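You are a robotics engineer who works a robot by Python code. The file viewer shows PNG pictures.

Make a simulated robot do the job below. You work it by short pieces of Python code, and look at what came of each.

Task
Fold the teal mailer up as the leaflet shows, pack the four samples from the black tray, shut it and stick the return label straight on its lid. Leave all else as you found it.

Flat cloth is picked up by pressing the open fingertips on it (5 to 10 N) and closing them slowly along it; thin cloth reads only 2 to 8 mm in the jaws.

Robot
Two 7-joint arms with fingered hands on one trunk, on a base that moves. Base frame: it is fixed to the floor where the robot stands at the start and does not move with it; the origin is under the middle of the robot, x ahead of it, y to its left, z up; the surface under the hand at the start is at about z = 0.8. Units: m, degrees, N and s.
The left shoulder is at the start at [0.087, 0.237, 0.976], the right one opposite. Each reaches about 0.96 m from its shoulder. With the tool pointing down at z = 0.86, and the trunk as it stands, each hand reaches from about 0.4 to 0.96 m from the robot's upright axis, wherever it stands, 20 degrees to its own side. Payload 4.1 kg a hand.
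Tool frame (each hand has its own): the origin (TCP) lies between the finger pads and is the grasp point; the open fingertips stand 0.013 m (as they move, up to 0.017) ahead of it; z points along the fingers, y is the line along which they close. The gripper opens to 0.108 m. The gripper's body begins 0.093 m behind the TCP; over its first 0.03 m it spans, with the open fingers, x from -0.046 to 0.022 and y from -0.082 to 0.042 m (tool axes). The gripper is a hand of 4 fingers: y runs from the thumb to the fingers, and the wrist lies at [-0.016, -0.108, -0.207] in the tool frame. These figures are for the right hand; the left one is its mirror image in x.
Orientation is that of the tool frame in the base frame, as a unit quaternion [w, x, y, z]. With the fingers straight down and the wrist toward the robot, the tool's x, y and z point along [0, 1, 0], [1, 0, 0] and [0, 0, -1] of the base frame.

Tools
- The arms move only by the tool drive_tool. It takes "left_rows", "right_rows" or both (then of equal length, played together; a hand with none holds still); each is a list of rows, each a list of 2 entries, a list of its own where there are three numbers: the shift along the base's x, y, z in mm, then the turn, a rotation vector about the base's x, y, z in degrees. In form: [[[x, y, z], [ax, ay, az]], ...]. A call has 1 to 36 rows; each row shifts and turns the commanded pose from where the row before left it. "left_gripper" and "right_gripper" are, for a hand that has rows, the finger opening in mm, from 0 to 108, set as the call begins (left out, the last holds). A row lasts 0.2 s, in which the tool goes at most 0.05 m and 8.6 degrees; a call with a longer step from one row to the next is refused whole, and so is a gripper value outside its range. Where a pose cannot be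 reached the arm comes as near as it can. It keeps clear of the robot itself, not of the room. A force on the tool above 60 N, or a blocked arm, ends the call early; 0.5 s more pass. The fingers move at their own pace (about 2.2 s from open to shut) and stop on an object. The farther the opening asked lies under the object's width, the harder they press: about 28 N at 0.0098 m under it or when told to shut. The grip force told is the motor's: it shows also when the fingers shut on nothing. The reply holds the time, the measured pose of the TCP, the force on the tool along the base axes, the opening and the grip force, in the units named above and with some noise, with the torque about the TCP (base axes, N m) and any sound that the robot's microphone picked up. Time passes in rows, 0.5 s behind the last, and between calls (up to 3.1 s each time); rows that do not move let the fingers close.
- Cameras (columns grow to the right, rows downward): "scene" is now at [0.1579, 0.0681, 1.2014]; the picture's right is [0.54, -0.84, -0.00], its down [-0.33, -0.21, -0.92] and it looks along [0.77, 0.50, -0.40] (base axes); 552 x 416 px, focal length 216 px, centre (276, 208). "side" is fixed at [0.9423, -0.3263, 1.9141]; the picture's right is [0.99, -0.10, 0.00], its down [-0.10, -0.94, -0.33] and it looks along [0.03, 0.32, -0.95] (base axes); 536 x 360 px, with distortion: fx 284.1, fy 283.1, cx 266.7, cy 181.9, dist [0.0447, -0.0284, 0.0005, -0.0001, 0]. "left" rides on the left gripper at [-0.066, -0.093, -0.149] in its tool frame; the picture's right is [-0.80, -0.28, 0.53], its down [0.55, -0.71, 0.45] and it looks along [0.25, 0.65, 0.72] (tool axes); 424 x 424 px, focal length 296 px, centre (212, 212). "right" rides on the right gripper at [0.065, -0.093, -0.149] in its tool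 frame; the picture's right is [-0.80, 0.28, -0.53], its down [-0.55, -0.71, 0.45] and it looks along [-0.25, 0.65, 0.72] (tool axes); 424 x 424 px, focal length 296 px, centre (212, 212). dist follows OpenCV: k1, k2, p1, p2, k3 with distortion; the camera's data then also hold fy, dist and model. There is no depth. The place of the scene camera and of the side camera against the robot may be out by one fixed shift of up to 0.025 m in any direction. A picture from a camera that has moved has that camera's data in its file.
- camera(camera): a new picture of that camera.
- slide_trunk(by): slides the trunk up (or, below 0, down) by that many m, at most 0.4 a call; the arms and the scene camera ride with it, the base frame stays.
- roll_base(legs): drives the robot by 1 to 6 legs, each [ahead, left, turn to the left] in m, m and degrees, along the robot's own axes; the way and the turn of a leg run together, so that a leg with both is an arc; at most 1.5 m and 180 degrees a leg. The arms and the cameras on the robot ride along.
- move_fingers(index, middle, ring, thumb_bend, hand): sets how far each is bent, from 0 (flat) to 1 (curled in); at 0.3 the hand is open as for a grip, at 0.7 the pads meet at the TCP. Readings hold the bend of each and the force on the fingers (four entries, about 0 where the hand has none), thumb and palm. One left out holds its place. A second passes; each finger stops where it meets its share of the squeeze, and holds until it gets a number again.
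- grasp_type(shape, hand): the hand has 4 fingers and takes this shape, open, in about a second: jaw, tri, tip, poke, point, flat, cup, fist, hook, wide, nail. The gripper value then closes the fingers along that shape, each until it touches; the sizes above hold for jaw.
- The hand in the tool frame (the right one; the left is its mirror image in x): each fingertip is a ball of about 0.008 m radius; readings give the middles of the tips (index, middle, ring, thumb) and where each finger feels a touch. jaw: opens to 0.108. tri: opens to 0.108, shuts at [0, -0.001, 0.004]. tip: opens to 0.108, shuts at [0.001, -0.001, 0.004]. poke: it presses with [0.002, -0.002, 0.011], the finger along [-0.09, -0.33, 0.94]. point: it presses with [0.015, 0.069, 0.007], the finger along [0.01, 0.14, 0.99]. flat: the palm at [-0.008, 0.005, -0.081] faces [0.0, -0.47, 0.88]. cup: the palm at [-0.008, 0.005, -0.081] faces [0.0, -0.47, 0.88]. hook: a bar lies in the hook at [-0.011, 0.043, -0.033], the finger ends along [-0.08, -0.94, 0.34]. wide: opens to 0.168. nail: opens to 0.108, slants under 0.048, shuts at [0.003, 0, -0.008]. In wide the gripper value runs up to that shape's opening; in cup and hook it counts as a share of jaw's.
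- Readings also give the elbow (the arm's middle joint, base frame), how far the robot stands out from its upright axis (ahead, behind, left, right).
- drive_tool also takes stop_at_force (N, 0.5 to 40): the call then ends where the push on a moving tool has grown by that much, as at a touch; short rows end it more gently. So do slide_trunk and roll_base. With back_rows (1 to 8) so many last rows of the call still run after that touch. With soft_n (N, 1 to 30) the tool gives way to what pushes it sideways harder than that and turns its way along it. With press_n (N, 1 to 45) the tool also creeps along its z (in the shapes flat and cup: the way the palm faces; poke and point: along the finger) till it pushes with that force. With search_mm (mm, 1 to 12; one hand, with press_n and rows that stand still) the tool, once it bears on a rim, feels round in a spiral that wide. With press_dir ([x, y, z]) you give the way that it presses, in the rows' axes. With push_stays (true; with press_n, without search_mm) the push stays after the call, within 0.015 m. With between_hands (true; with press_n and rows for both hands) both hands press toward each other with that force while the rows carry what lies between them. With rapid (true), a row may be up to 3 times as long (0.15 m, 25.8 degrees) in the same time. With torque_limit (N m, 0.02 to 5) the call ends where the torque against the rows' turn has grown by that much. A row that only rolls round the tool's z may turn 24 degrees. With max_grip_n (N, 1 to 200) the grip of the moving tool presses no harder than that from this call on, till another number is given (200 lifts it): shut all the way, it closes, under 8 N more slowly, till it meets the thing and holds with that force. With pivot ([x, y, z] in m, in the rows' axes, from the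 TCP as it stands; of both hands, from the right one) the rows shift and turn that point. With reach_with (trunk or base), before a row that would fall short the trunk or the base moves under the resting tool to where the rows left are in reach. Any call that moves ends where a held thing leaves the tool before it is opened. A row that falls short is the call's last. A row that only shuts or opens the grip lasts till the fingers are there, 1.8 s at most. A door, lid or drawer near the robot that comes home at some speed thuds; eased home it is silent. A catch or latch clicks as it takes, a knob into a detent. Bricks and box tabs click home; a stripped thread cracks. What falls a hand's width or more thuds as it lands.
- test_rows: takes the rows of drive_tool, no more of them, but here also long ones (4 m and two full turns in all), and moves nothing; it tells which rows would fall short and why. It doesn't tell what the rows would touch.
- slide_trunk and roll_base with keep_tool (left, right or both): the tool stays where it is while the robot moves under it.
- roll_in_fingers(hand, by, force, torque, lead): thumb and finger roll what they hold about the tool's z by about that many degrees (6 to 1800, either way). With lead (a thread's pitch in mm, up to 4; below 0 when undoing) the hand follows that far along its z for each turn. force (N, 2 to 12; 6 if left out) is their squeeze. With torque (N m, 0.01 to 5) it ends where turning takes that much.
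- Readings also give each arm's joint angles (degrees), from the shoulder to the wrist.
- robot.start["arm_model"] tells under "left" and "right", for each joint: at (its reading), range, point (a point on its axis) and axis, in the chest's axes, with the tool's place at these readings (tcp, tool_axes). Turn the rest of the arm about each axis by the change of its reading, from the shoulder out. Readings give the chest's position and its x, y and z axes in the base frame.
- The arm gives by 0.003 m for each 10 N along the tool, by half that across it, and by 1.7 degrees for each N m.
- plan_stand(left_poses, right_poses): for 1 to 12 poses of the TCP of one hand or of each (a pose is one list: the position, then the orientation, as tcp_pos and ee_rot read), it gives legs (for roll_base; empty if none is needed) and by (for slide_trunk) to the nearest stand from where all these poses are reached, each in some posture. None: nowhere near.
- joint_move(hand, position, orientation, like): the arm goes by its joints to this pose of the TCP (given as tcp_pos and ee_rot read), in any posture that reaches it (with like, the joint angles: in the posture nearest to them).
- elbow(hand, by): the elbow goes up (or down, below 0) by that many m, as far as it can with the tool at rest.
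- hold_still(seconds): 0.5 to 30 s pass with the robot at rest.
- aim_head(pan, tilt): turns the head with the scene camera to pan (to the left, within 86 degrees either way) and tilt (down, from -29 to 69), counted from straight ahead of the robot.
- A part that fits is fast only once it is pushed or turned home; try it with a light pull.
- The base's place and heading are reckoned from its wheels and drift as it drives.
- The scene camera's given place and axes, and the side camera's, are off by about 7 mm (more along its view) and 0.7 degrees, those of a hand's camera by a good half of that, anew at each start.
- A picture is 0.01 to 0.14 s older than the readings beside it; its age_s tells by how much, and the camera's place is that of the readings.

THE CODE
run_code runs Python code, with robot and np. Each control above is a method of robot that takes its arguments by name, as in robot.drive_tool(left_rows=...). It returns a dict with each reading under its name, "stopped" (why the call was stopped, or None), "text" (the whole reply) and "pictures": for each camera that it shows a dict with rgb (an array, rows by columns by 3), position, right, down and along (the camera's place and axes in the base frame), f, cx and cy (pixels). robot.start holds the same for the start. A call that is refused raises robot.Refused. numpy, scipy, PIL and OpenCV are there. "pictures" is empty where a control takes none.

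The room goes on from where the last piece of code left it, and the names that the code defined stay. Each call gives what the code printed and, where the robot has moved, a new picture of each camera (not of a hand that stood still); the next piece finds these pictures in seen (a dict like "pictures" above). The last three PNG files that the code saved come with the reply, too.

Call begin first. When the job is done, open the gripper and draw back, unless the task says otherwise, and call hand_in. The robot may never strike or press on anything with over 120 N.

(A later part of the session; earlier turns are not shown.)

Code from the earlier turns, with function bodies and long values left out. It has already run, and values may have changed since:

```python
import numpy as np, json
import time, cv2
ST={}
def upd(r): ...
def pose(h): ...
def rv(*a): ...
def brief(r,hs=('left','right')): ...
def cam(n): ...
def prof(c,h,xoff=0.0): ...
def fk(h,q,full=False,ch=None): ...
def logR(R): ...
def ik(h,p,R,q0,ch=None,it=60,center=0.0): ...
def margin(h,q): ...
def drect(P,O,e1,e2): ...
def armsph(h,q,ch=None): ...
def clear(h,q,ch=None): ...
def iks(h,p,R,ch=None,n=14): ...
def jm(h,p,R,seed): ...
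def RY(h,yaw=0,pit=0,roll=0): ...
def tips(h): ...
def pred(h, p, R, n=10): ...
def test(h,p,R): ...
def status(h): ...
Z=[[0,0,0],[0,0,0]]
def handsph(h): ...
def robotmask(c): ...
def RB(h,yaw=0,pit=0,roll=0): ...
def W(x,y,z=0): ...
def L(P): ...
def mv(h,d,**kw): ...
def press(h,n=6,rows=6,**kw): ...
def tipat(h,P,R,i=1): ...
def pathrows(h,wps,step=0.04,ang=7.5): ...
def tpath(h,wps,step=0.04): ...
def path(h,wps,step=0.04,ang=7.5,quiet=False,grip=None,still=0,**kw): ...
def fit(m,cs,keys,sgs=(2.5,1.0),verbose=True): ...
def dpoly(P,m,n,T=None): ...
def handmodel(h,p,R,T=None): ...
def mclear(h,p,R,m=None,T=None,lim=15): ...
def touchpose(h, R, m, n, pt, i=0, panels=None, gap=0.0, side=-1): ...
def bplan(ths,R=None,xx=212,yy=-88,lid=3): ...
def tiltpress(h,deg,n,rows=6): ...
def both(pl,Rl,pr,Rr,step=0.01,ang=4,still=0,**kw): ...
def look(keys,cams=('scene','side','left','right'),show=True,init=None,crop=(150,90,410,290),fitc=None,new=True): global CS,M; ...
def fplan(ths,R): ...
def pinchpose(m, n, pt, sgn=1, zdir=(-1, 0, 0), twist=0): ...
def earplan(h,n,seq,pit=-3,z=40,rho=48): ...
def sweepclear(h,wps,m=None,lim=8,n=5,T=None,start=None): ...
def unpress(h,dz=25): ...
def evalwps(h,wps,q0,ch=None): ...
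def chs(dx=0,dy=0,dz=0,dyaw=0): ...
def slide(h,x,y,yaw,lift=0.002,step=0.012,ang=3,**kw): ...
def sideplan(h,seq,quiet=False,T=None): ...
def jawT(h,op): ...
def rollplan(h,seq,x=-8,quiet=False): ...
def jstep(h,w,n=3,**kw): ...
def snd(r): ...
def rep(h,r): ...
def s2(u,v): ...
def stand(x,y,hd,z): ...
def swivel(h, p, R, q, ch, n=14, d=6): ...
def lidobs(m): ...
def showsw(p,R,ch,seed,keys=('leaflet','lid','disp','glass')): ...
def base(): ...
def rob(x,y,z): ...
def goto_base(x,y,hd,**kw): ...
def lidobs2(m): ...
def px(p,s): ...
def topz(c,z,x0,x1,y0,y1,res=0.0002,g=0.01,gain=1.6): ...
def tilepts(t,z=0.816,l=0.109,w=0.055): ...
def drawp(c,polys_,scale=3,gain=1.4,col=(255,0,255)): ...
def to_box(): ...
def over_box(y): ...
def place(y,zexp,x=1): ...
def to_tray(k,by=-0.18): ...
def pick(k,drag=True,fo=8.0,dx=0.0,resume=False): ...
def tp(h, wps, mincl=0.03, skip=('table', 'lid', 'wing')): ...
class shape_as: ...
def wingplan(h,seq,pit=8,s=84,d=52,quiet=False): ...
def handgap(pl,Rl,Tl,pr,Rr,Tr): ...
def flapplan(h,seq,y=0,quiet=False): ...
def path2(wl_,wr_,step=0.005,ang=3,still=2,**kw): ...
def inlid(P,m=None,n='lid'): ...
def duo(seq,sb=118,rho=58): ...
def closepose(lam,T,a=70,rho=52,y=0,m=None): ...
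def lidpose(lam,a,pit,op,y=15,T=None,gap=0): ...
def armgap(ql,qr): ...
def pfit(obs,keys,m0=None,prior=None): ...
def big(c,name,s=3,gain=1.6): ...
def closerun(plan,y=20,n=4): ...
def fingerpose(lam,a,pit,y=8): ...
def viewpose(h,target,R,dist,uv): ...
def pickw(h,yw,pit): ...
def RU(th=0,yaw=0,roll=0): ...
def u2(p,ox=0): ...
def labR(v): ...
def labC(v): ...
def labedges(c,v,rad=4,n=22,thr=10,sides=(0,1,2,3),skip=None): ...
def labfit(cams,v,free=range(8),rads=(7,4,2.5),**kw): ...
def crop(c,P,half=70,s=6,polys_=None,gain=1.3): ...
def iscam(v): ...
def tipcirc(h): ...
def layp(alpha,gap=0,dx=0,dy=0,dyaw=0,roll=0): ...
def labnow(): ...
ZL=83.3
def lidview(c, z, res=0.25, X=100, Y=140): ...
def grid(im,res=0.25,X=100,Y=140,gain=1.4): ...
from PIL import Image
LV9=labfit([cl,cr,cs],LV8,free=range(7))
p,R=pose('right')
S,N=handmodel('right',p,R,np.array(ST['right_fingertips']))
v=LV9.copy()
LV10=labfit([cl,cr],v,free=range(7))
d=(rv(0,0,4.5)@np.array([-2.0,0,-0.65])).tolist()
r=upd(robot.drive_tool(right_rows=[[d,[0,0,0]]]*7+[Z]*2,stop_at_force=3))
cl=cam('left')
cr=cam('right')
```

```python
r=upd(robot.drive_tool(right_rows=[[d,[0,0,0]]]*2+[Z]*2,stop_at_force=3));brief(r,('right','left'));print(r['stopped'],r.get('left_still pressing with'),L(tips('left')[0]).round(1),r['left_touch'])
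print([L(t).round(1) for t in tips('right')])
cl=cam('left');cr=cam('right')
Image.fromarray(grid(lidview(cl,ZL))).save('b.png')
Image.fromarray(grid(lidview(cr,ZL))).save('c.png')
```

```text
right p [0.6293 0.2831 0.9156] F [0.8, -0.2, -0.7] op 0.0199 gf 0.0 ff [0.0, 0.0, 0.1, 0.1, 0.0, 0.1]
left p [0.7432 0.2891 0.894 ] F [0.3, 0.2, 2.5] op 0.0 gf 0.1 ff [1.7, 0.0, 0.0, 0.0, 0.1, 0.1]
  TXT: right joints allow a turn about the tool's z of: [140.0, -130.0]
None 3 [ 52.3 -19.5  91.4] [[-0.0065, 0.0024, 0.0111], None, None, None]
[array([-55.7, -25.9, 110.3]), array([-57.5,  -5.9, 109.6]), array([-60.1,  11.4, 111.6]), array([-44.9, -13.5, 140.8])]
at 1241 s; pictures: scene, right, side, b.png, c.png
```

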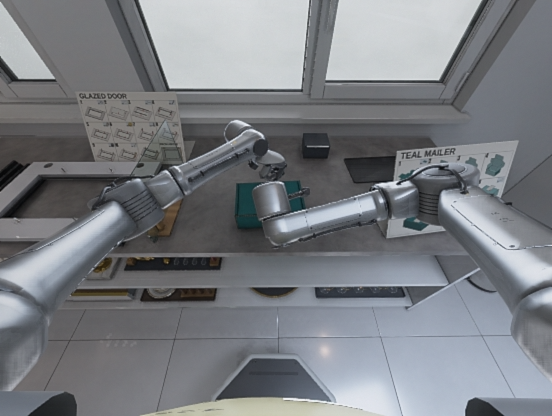

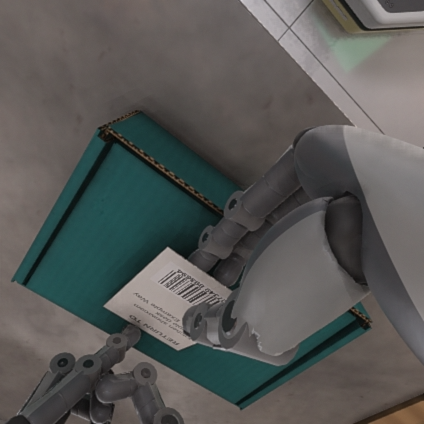

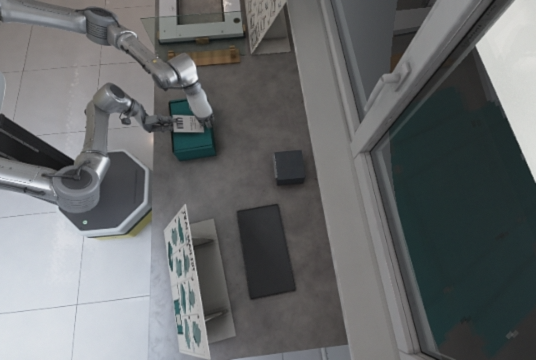

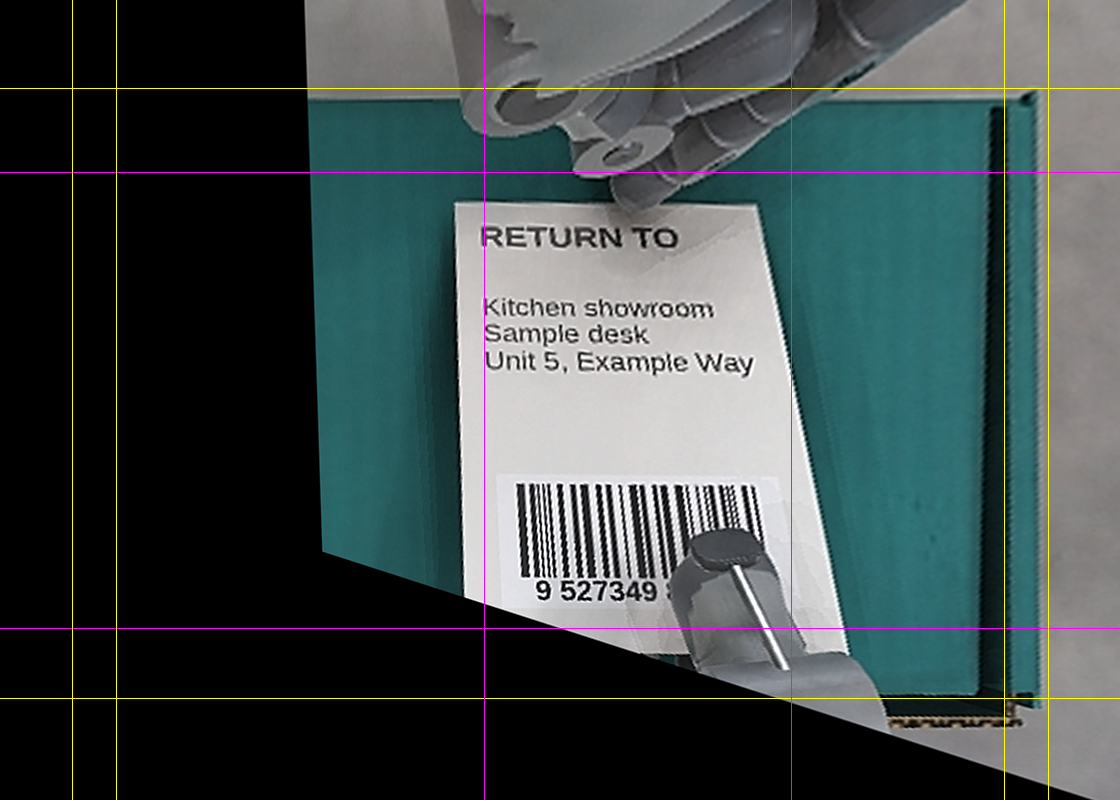

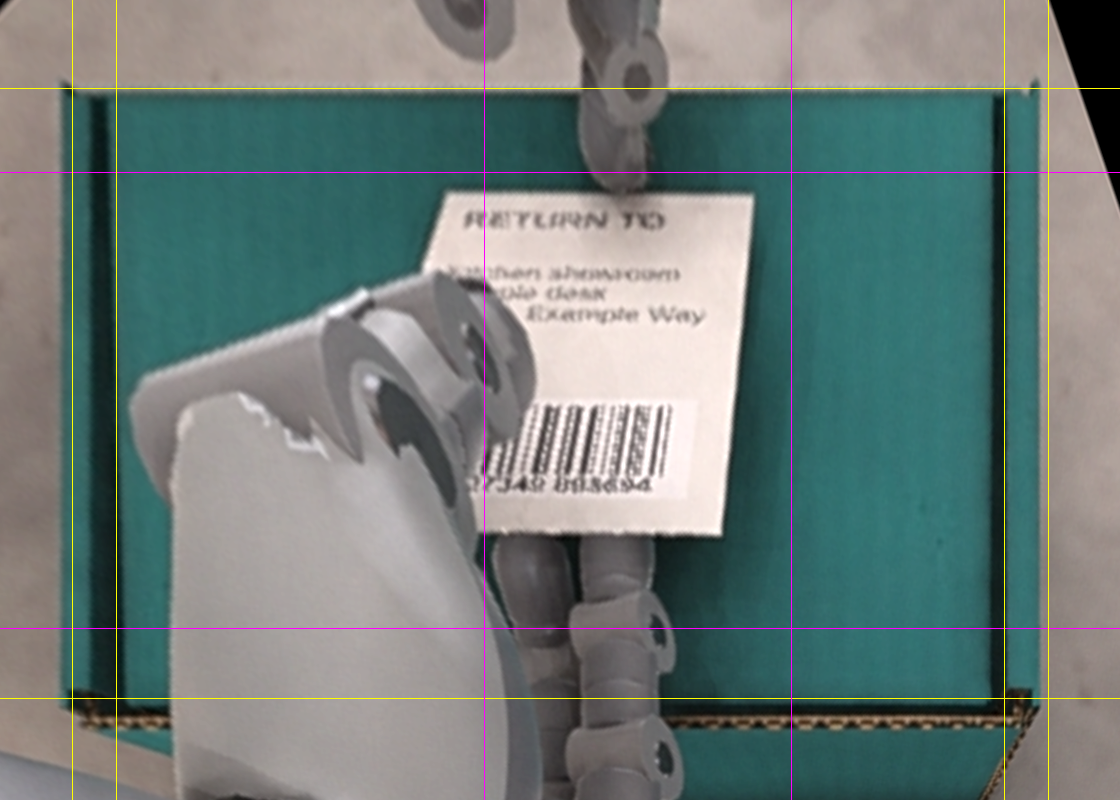

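```python
r=upd(robot.drive_tool(left_rows=[[[0,0,4],[0,0,0]]]*2+[Z]*2));print(L(tips('left')[0]).round(1),r['left_finger forces'])
f=(rv(0,0,4.5)@np.array([1.7,0,0])).tolist()
r=upd(robot.drive_tool(right_rows=[[f,[0,0,0]]]*3+[Z]*2,stop_at_force=3));brief(r,('right','left'))
print([L(t).round(1) for t in tips('right')])
cl=cam('left');cr=cam('right')
Image.fromarray(grid(lidview(cl,ZL))).save('b.png')
Image.fromarray(grid(lidview(cr,ZL))).save('c.png')
```

```text
[ 51.5 -18.2  98. ] [0.0, 0.0, 0.0, 0.0, 0.1, 0.0]
right p [0.6334 0.2827 0.9162] F [0.7, 0.5, -0.2] op 0.0199 gf 0.2 ff [0.0, 0.0, 0.0, 0.0, 0.0, 0.0]
left p [0.7423 0.2909 0.9017] F [-0.1, 0.8, -0.1] op 0.0 gf 0.0 ff [0.0, 0.0, 0.1, 0.0, 0.0, 0.0]
  TXT: right joints allow a turn about the tool's z of: [140.0, -130.0]
[array([-51.7, -26.7, 110.9]), array([-53.5,  -6.6, 110.2]), array([-56. ,  10.7, 112.2]), array([-40.8, -14.3, 141.4])]
at 1243 s; pictures: scene, right, left, side, b.png, c.png
```

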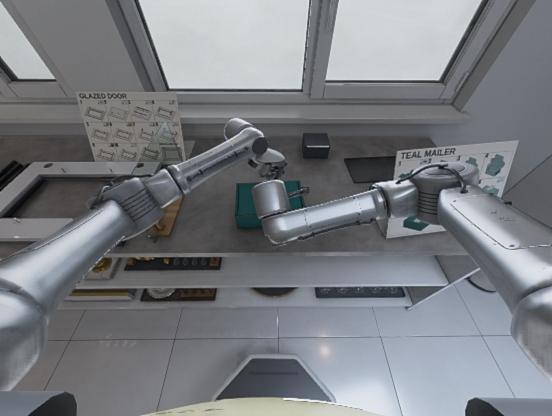

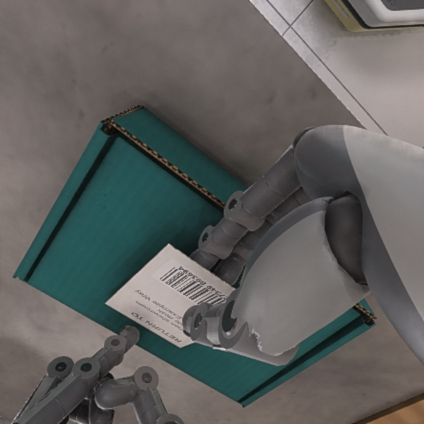

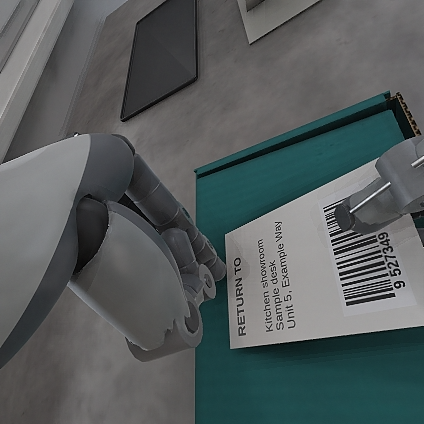

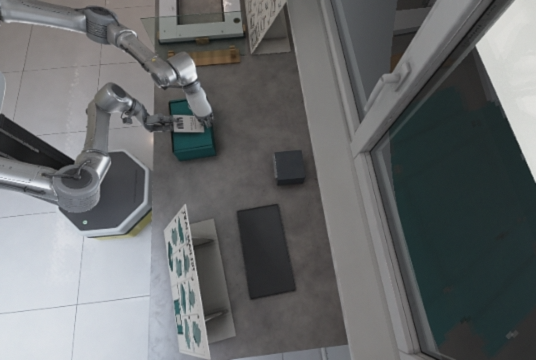

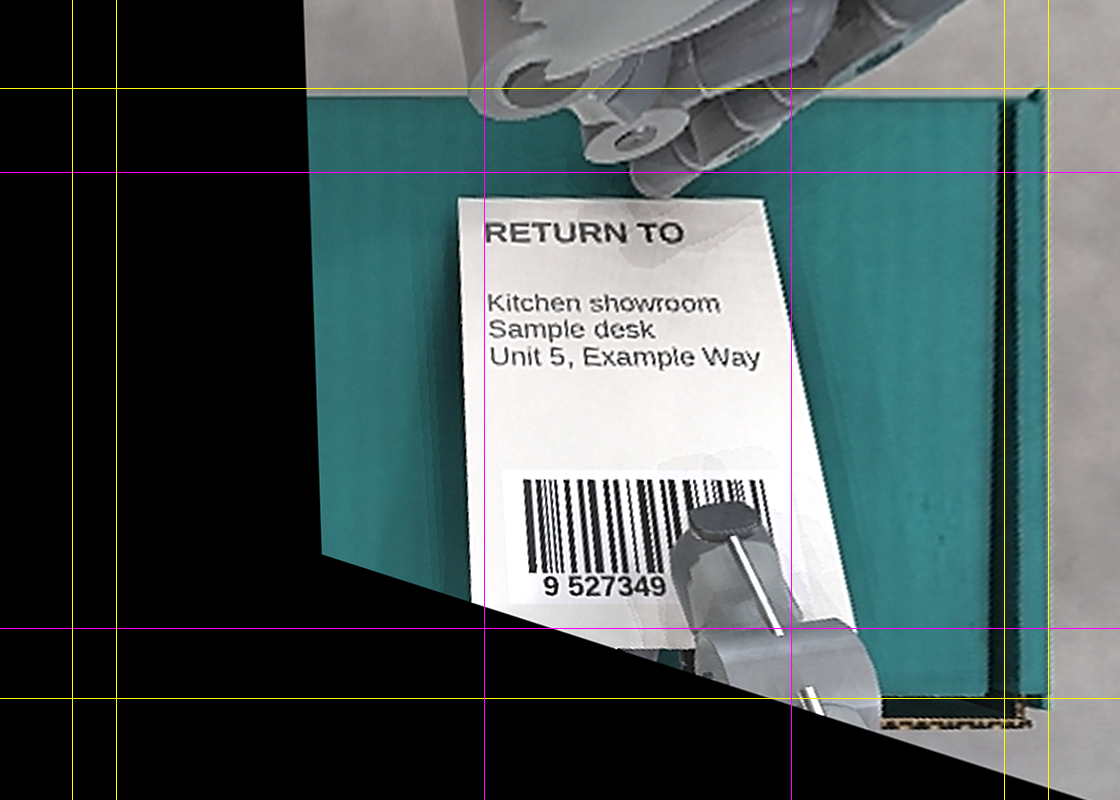

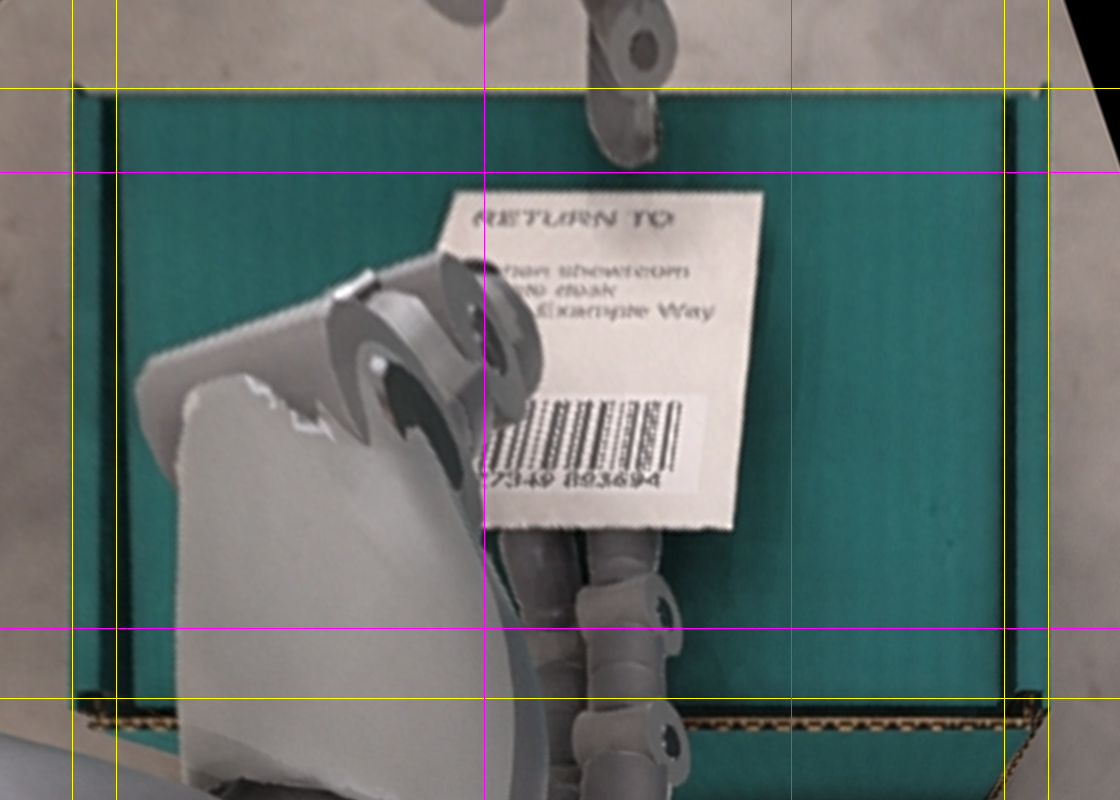

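```python
import os,glob
print(os.getcwd(),[(f,os.path.getsize(f)) for f in sorted(glob.glob('*.png'),key=os.path.getmtime)])
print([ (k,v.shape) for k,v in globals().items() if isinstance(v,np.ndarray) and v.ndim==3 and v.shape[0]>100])
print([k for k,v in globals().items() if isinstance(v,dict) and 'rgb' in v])
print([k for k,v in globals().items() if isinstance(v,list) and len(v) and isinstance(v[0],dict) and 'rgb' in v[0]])
```

```text
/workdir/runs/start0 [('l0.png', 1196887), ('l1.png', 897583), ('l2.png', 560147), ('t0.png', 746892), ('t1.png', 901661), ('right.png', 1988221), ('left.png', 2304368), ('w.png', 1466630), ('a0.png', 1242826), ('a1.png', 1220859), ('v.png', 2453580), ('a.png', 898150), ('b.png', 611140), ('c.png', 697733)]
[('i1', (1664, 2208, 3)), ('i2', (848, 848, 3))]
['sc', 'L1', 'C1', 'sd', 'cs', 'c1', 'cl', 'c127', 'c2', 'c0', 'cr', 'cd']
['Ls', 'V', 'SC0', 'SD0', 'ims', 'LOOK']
at 1243 s; pictures: none, as the robot has not moved
```

View /workdir/runs/start0/l0.png

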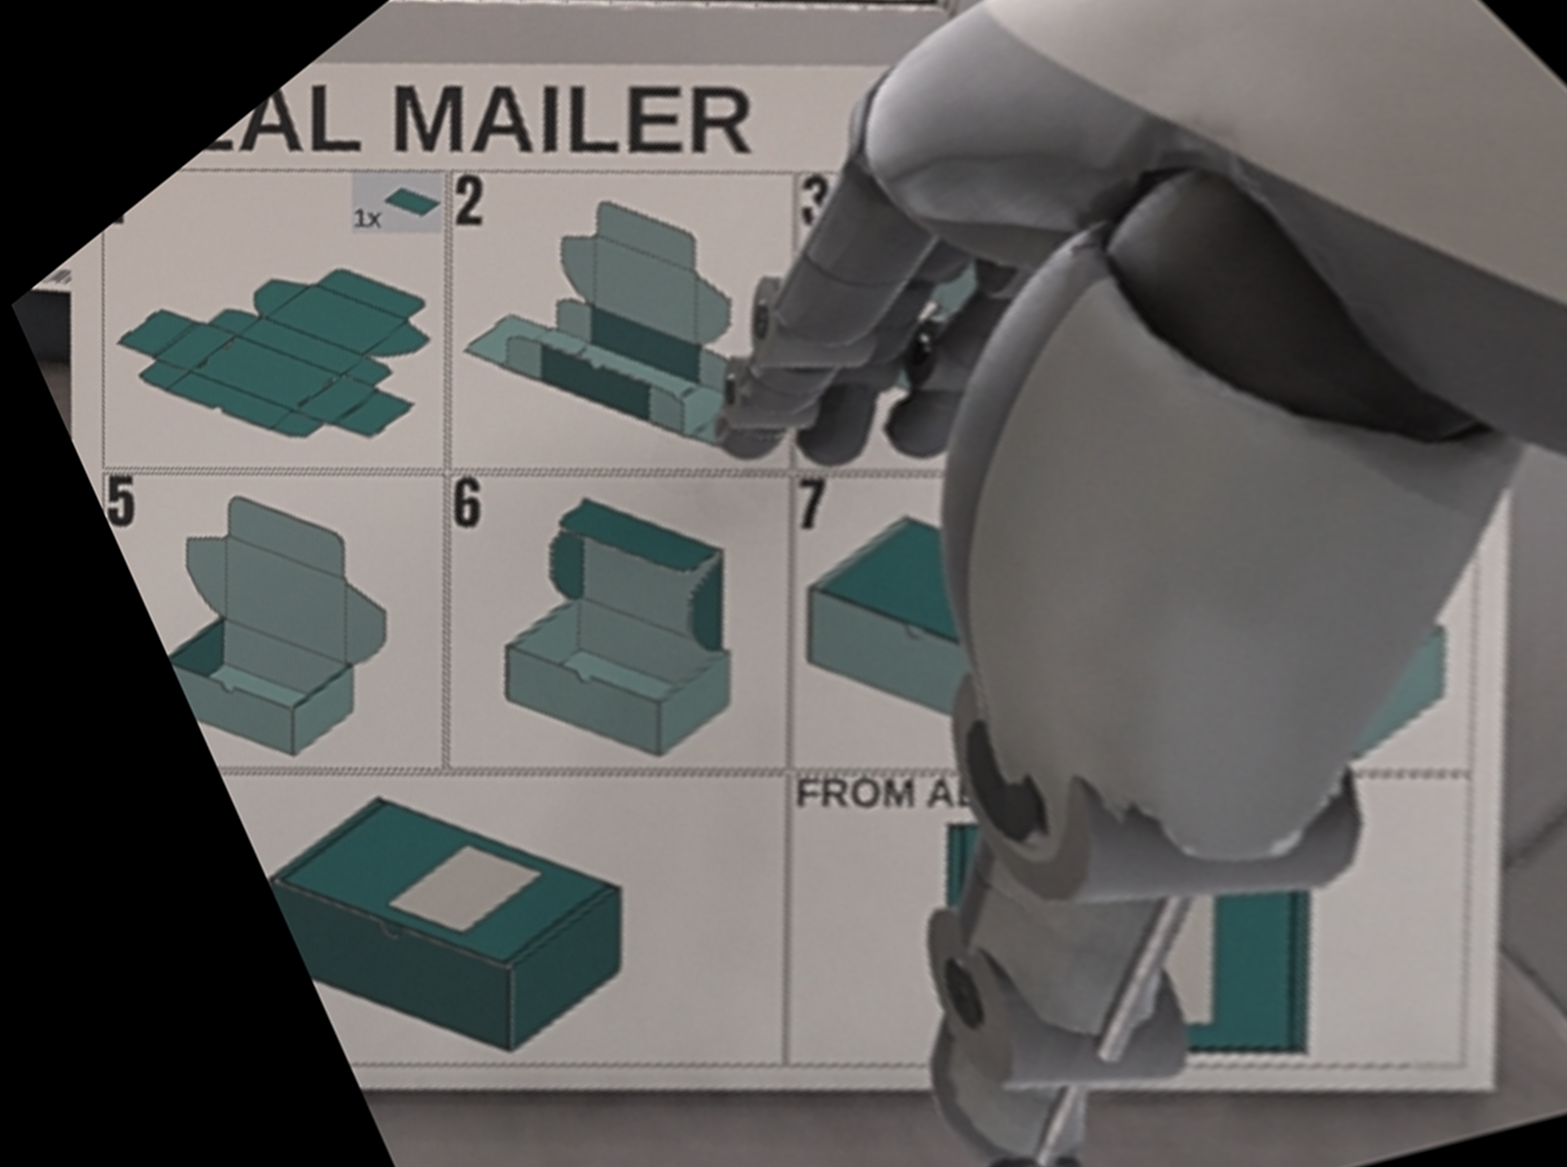

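View /workdir/runs/start0/l1.png

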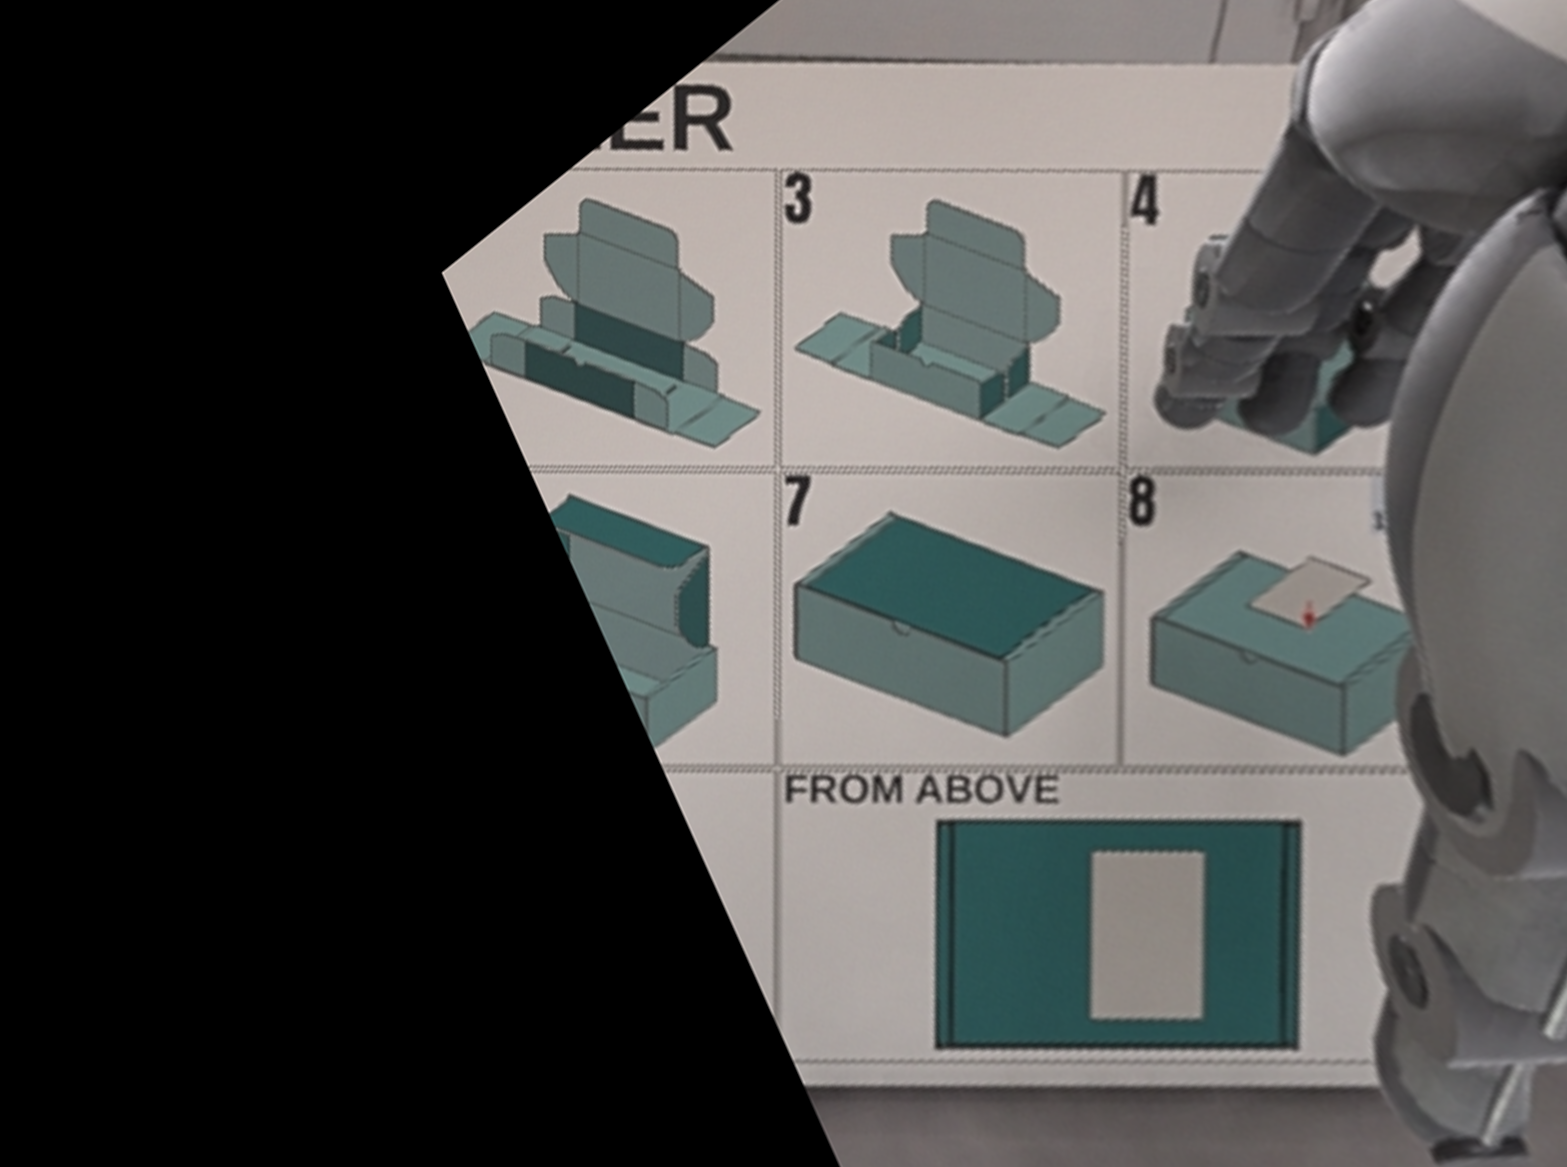

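View /workdir/runs/start0/l2.png

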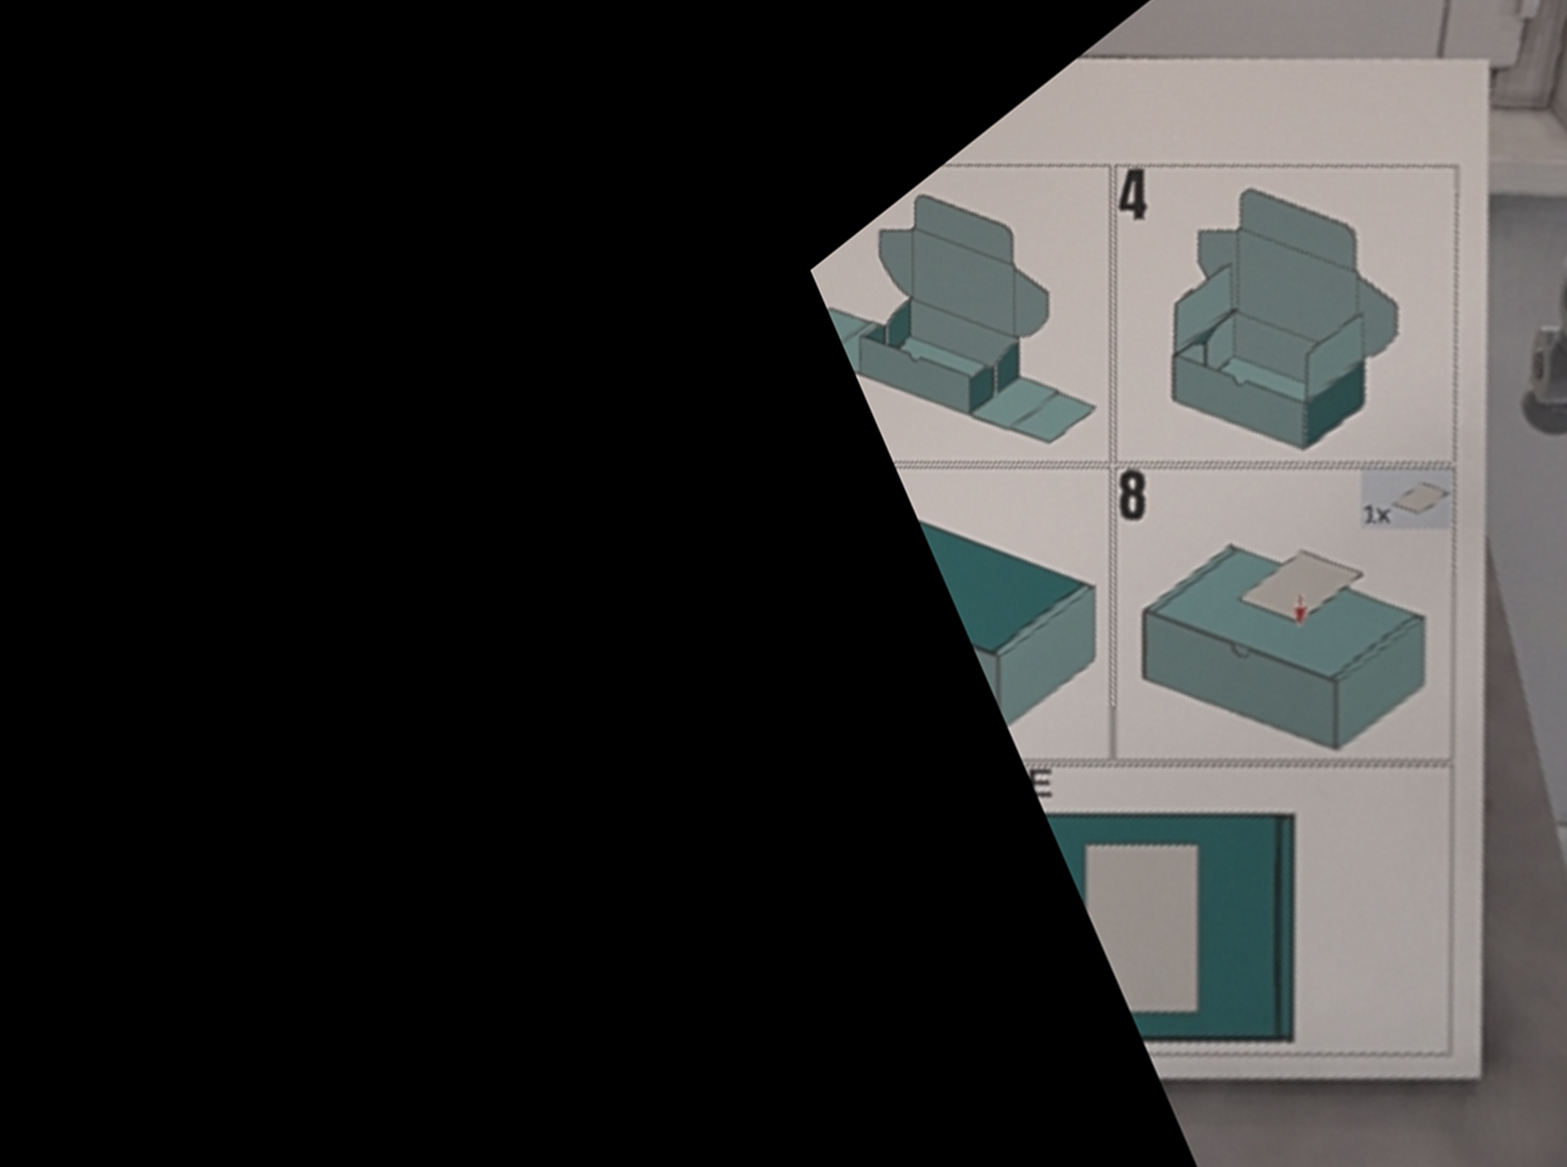

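```python
r=upd(robot.drive_tool(left_rows=[[[1,0,6],[0,0,0]]]*4+[Z]*1));print(L(tips('left')[0]).round(1))
f=(rv(0,0,4.5)@np.array([1.1,0,0.85])).tolist()
r=upd(robot.drive_tool(right_rows=[[f,[0,0,0]]]*5+[Z]*2,stop_at_force=3));brief(r,('right',))
print([L(t).round(1) for t in tips('right')])
r=upd(robot.move_fingers(thumb_bend=0.64,hand='right'));brief(r,('right',));print(r['right_bend'])
print([L(t).round(1) for t in tips('right')])
cl=cam('left');cr=cam('right')
Image.fromarray(grid(lidview(cl,ZL))).save('b.png')
Image.fromarray(grid(lidview(cr,ZL))).save('c.png')
```

```text
[ 55.4 -19.3 122.5]
right p [0.6388 0.2828 0.9184] F [0.0, -0.4, 0.7] op 0.0199 gf 0.1 ff [0.0, 0.0, 0.0, 0.0, 0.0, 0.0]
  TXT: right joints allow a turn about the tool's z of: [140.0, -130.0]
[array([-46.3, -27. , 113.1]), array([-48.1,  -6.9, 112.4]), array([-50.6,  10.3, 114.4]), array([-35.4, -14.6, 143.6])]
right p [0.6387 0.2828 0.9183] F [0.1, -0.7, 0.0] op 0.0084 gf 0.0 ff [0.0, 0.0, 0.1, 0.1, 0.1, 0.1]
[0.7, 0.71, 0.71, 0.63]
[array([-46.4, -27. , 113. ]), array([-48.2,  -6.9, 112.3]), array([-50.7,  10.3, 114.3]), array([-39.5, -16.5, 132.7])]
at 1247 s; pictures: scene, right, left, side, b.png, c.png
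```

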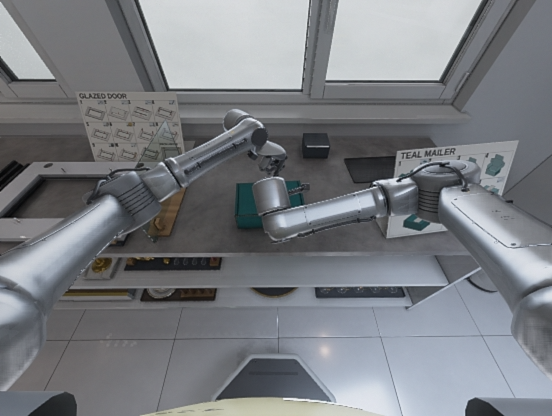

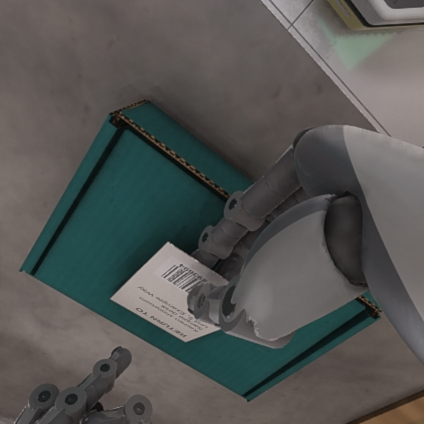

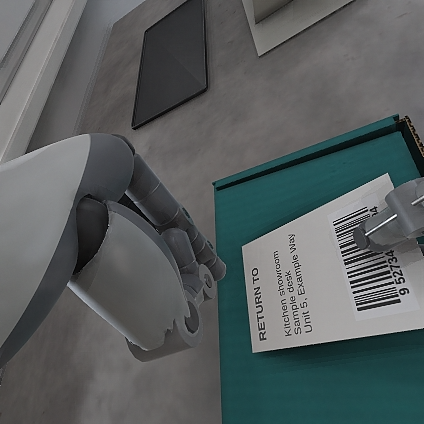

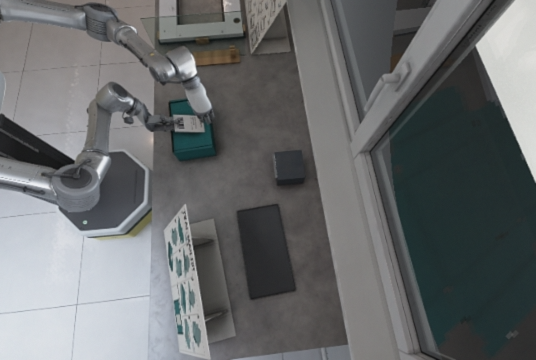

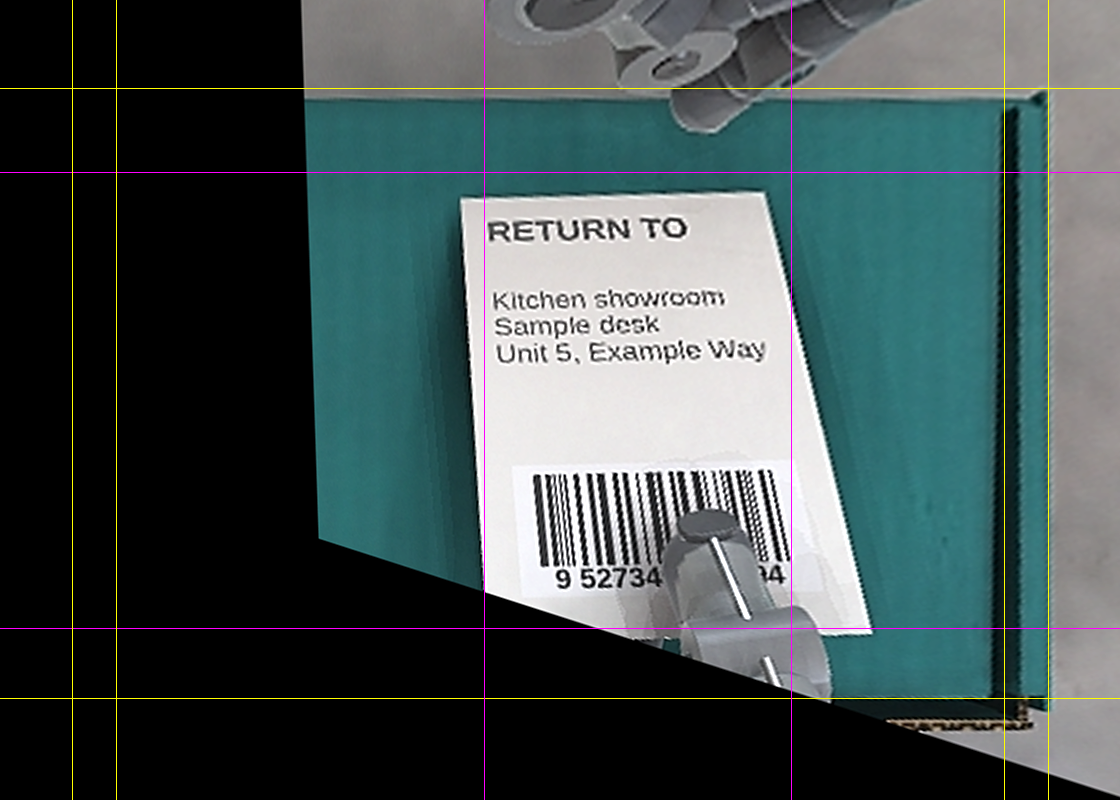

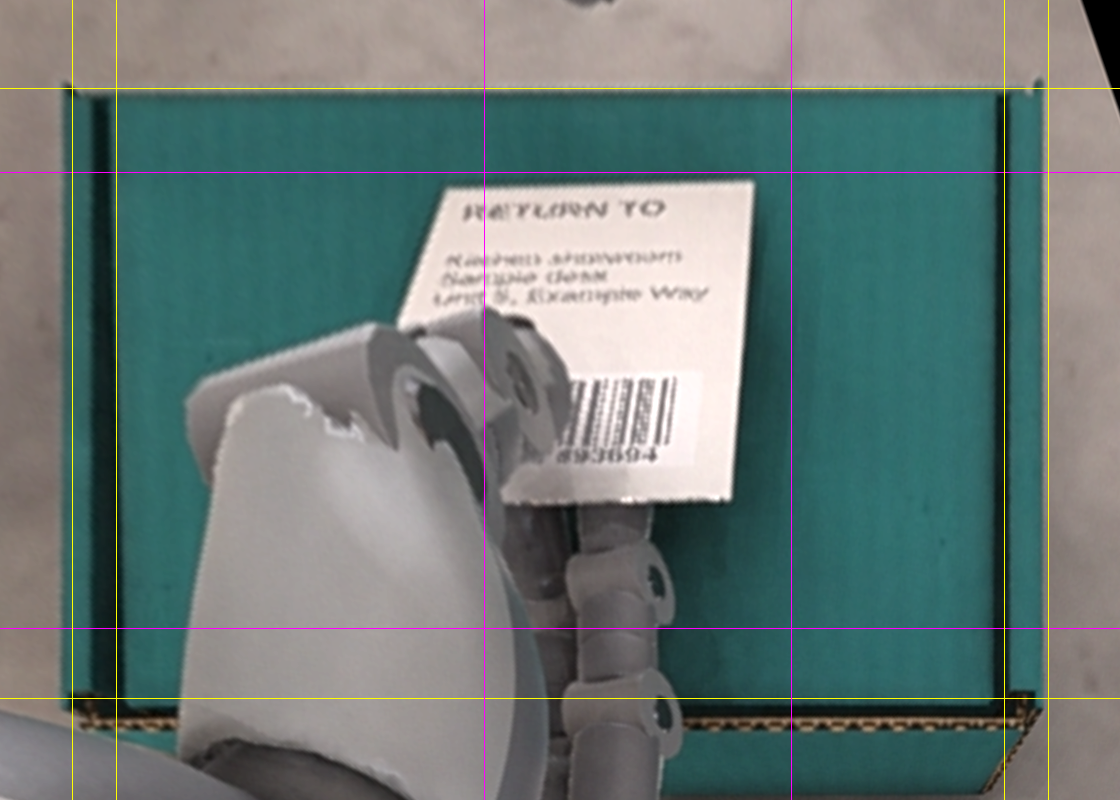

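```python
r=upd(robot.move_fingers(thumb_bend=0.70,hand='right'));brief(r,('right',));print(r['right_bend'])
print([L(t).round(1) for t in tips('right')])
cl=cam('left');cr=cam('right')
Image.fromarray(grid(lidview(cl,ZL))).save('b.png')
Image.fromarray(grid(lidview(cr,ZL))).save('c.png')
```

```text
right p [0.6387 0.2828 0.9184] F [0.7, 0.1, 0.3] op 0.0012 gf 2.7 ff [1.8, 0.5, 0.4, 0.1, 2.7, 0.1]
[0.69, 0.71, 0.71, 0.7]
[array([-47.2, -26.3, 111.6]), array([-48.5,  -7.5, 112. ]), array([-51.2,  10.1, 112.8]), array([-42.6, -17.8, 124.3])]
at 1248 s; pictures: scene, right, side, b.png, c.png
```

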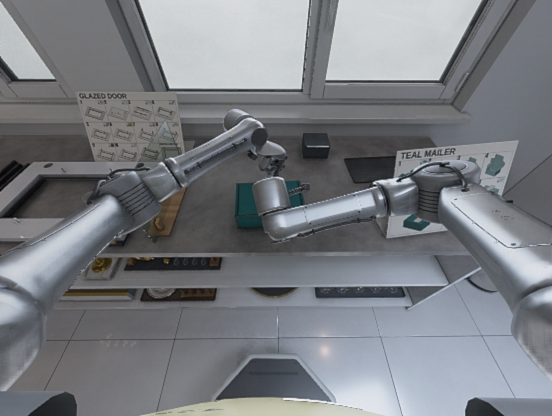

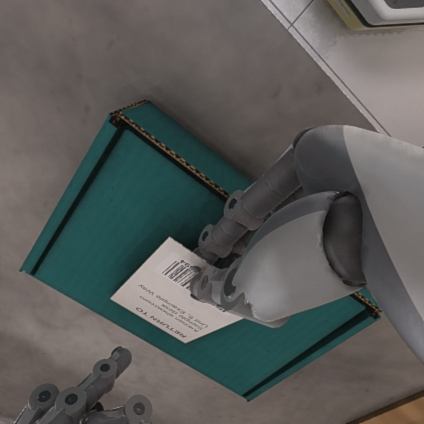

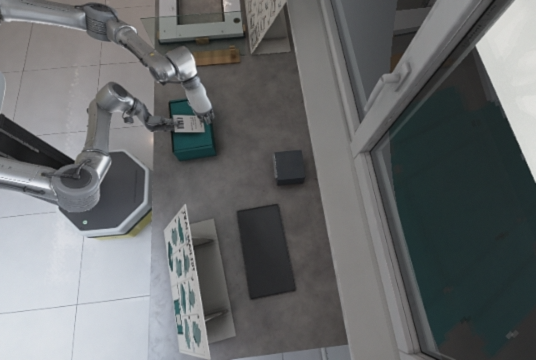

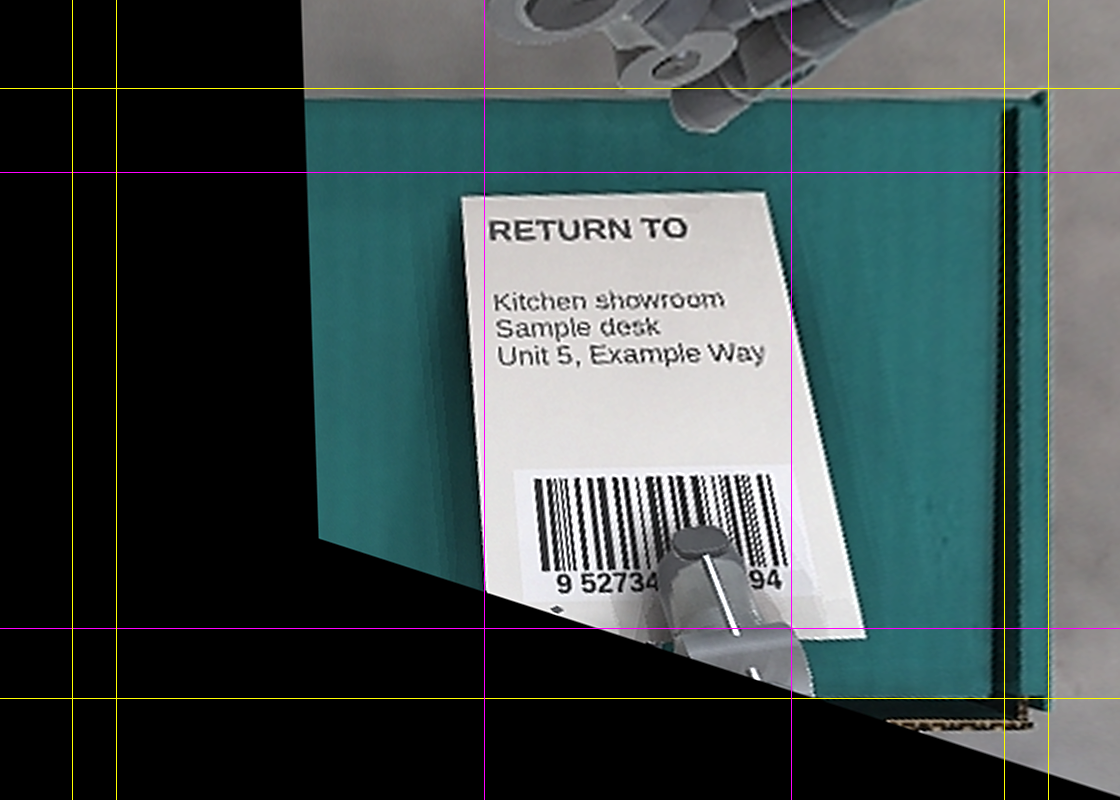

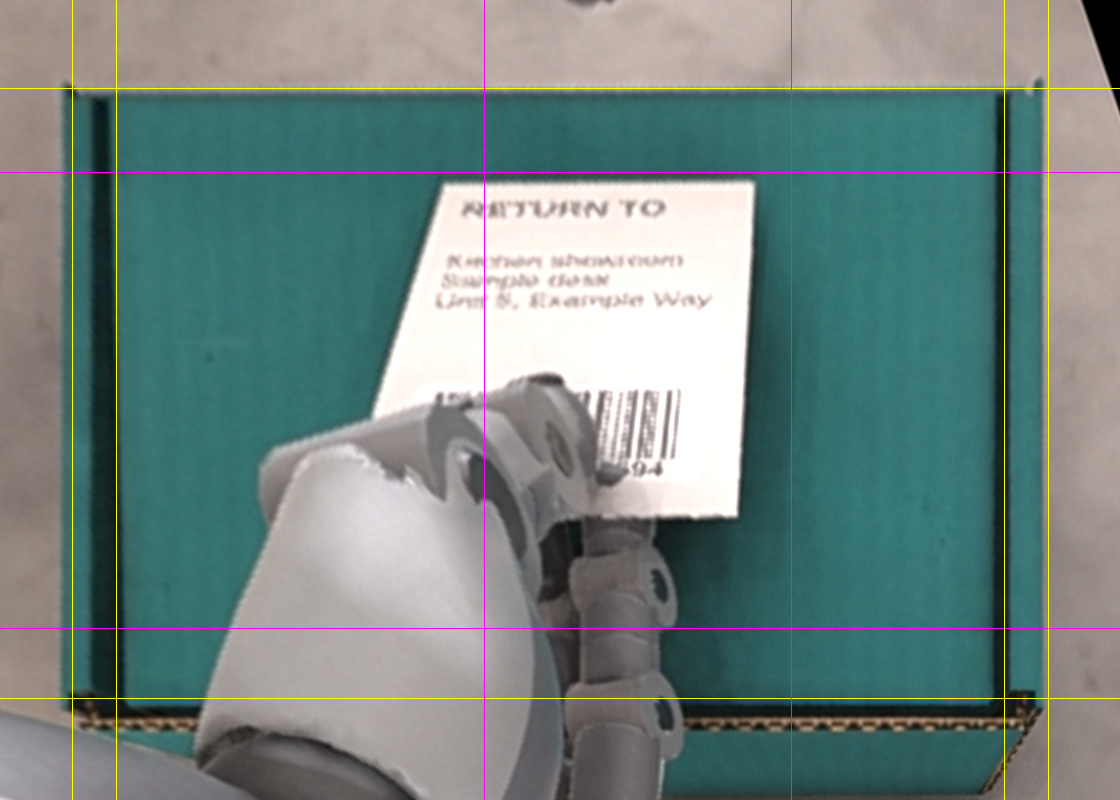

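```python
p,R=pose('right');piv=(W(-2,-13.5,103)-p).tolist()
s=(rv(0,0,4.5)@np.array([5.3,-6.3,0])/4).tolist()
rows=[[[0,0,1.5],[0,0,0]]]*2+[Z]+[[s,[0,0,-0.25]]]*4+[Z]*3
r=upd(robot.drive_tool(right_rows=rows,pivot=piv));brief(r,('right',));print(r['stopped'])
print([L(t).round(1) for t in tips('right')])
cl=cam('left');cr=cam('right')
Image.fromarray(grid(lidview(cl,ZL))).save('b.png')
Image.fromarray(grid(lidview(cr,ZL))).save('c.png')
```

```text
right p [0.6458 0.2783 0.9218] F [0.6, -0.5, -0.1] op 0.0018 gf 2.2 ff [1.4, 0.5, 0.3, 0.0, 2.2, 0.0]
  TXT: right joints allow a turn about the tool's z of: [140.0, -130.0]
None
[array([-40.4, -31.8, 113.9]), array([-41.6, -12.6, 115.4]), array([-43.9,   4.6, 117.9]), array([-36.1, -23.7, 128. ])]
at 1250 s; pictures: scene, right, side, b.png, c.png
```

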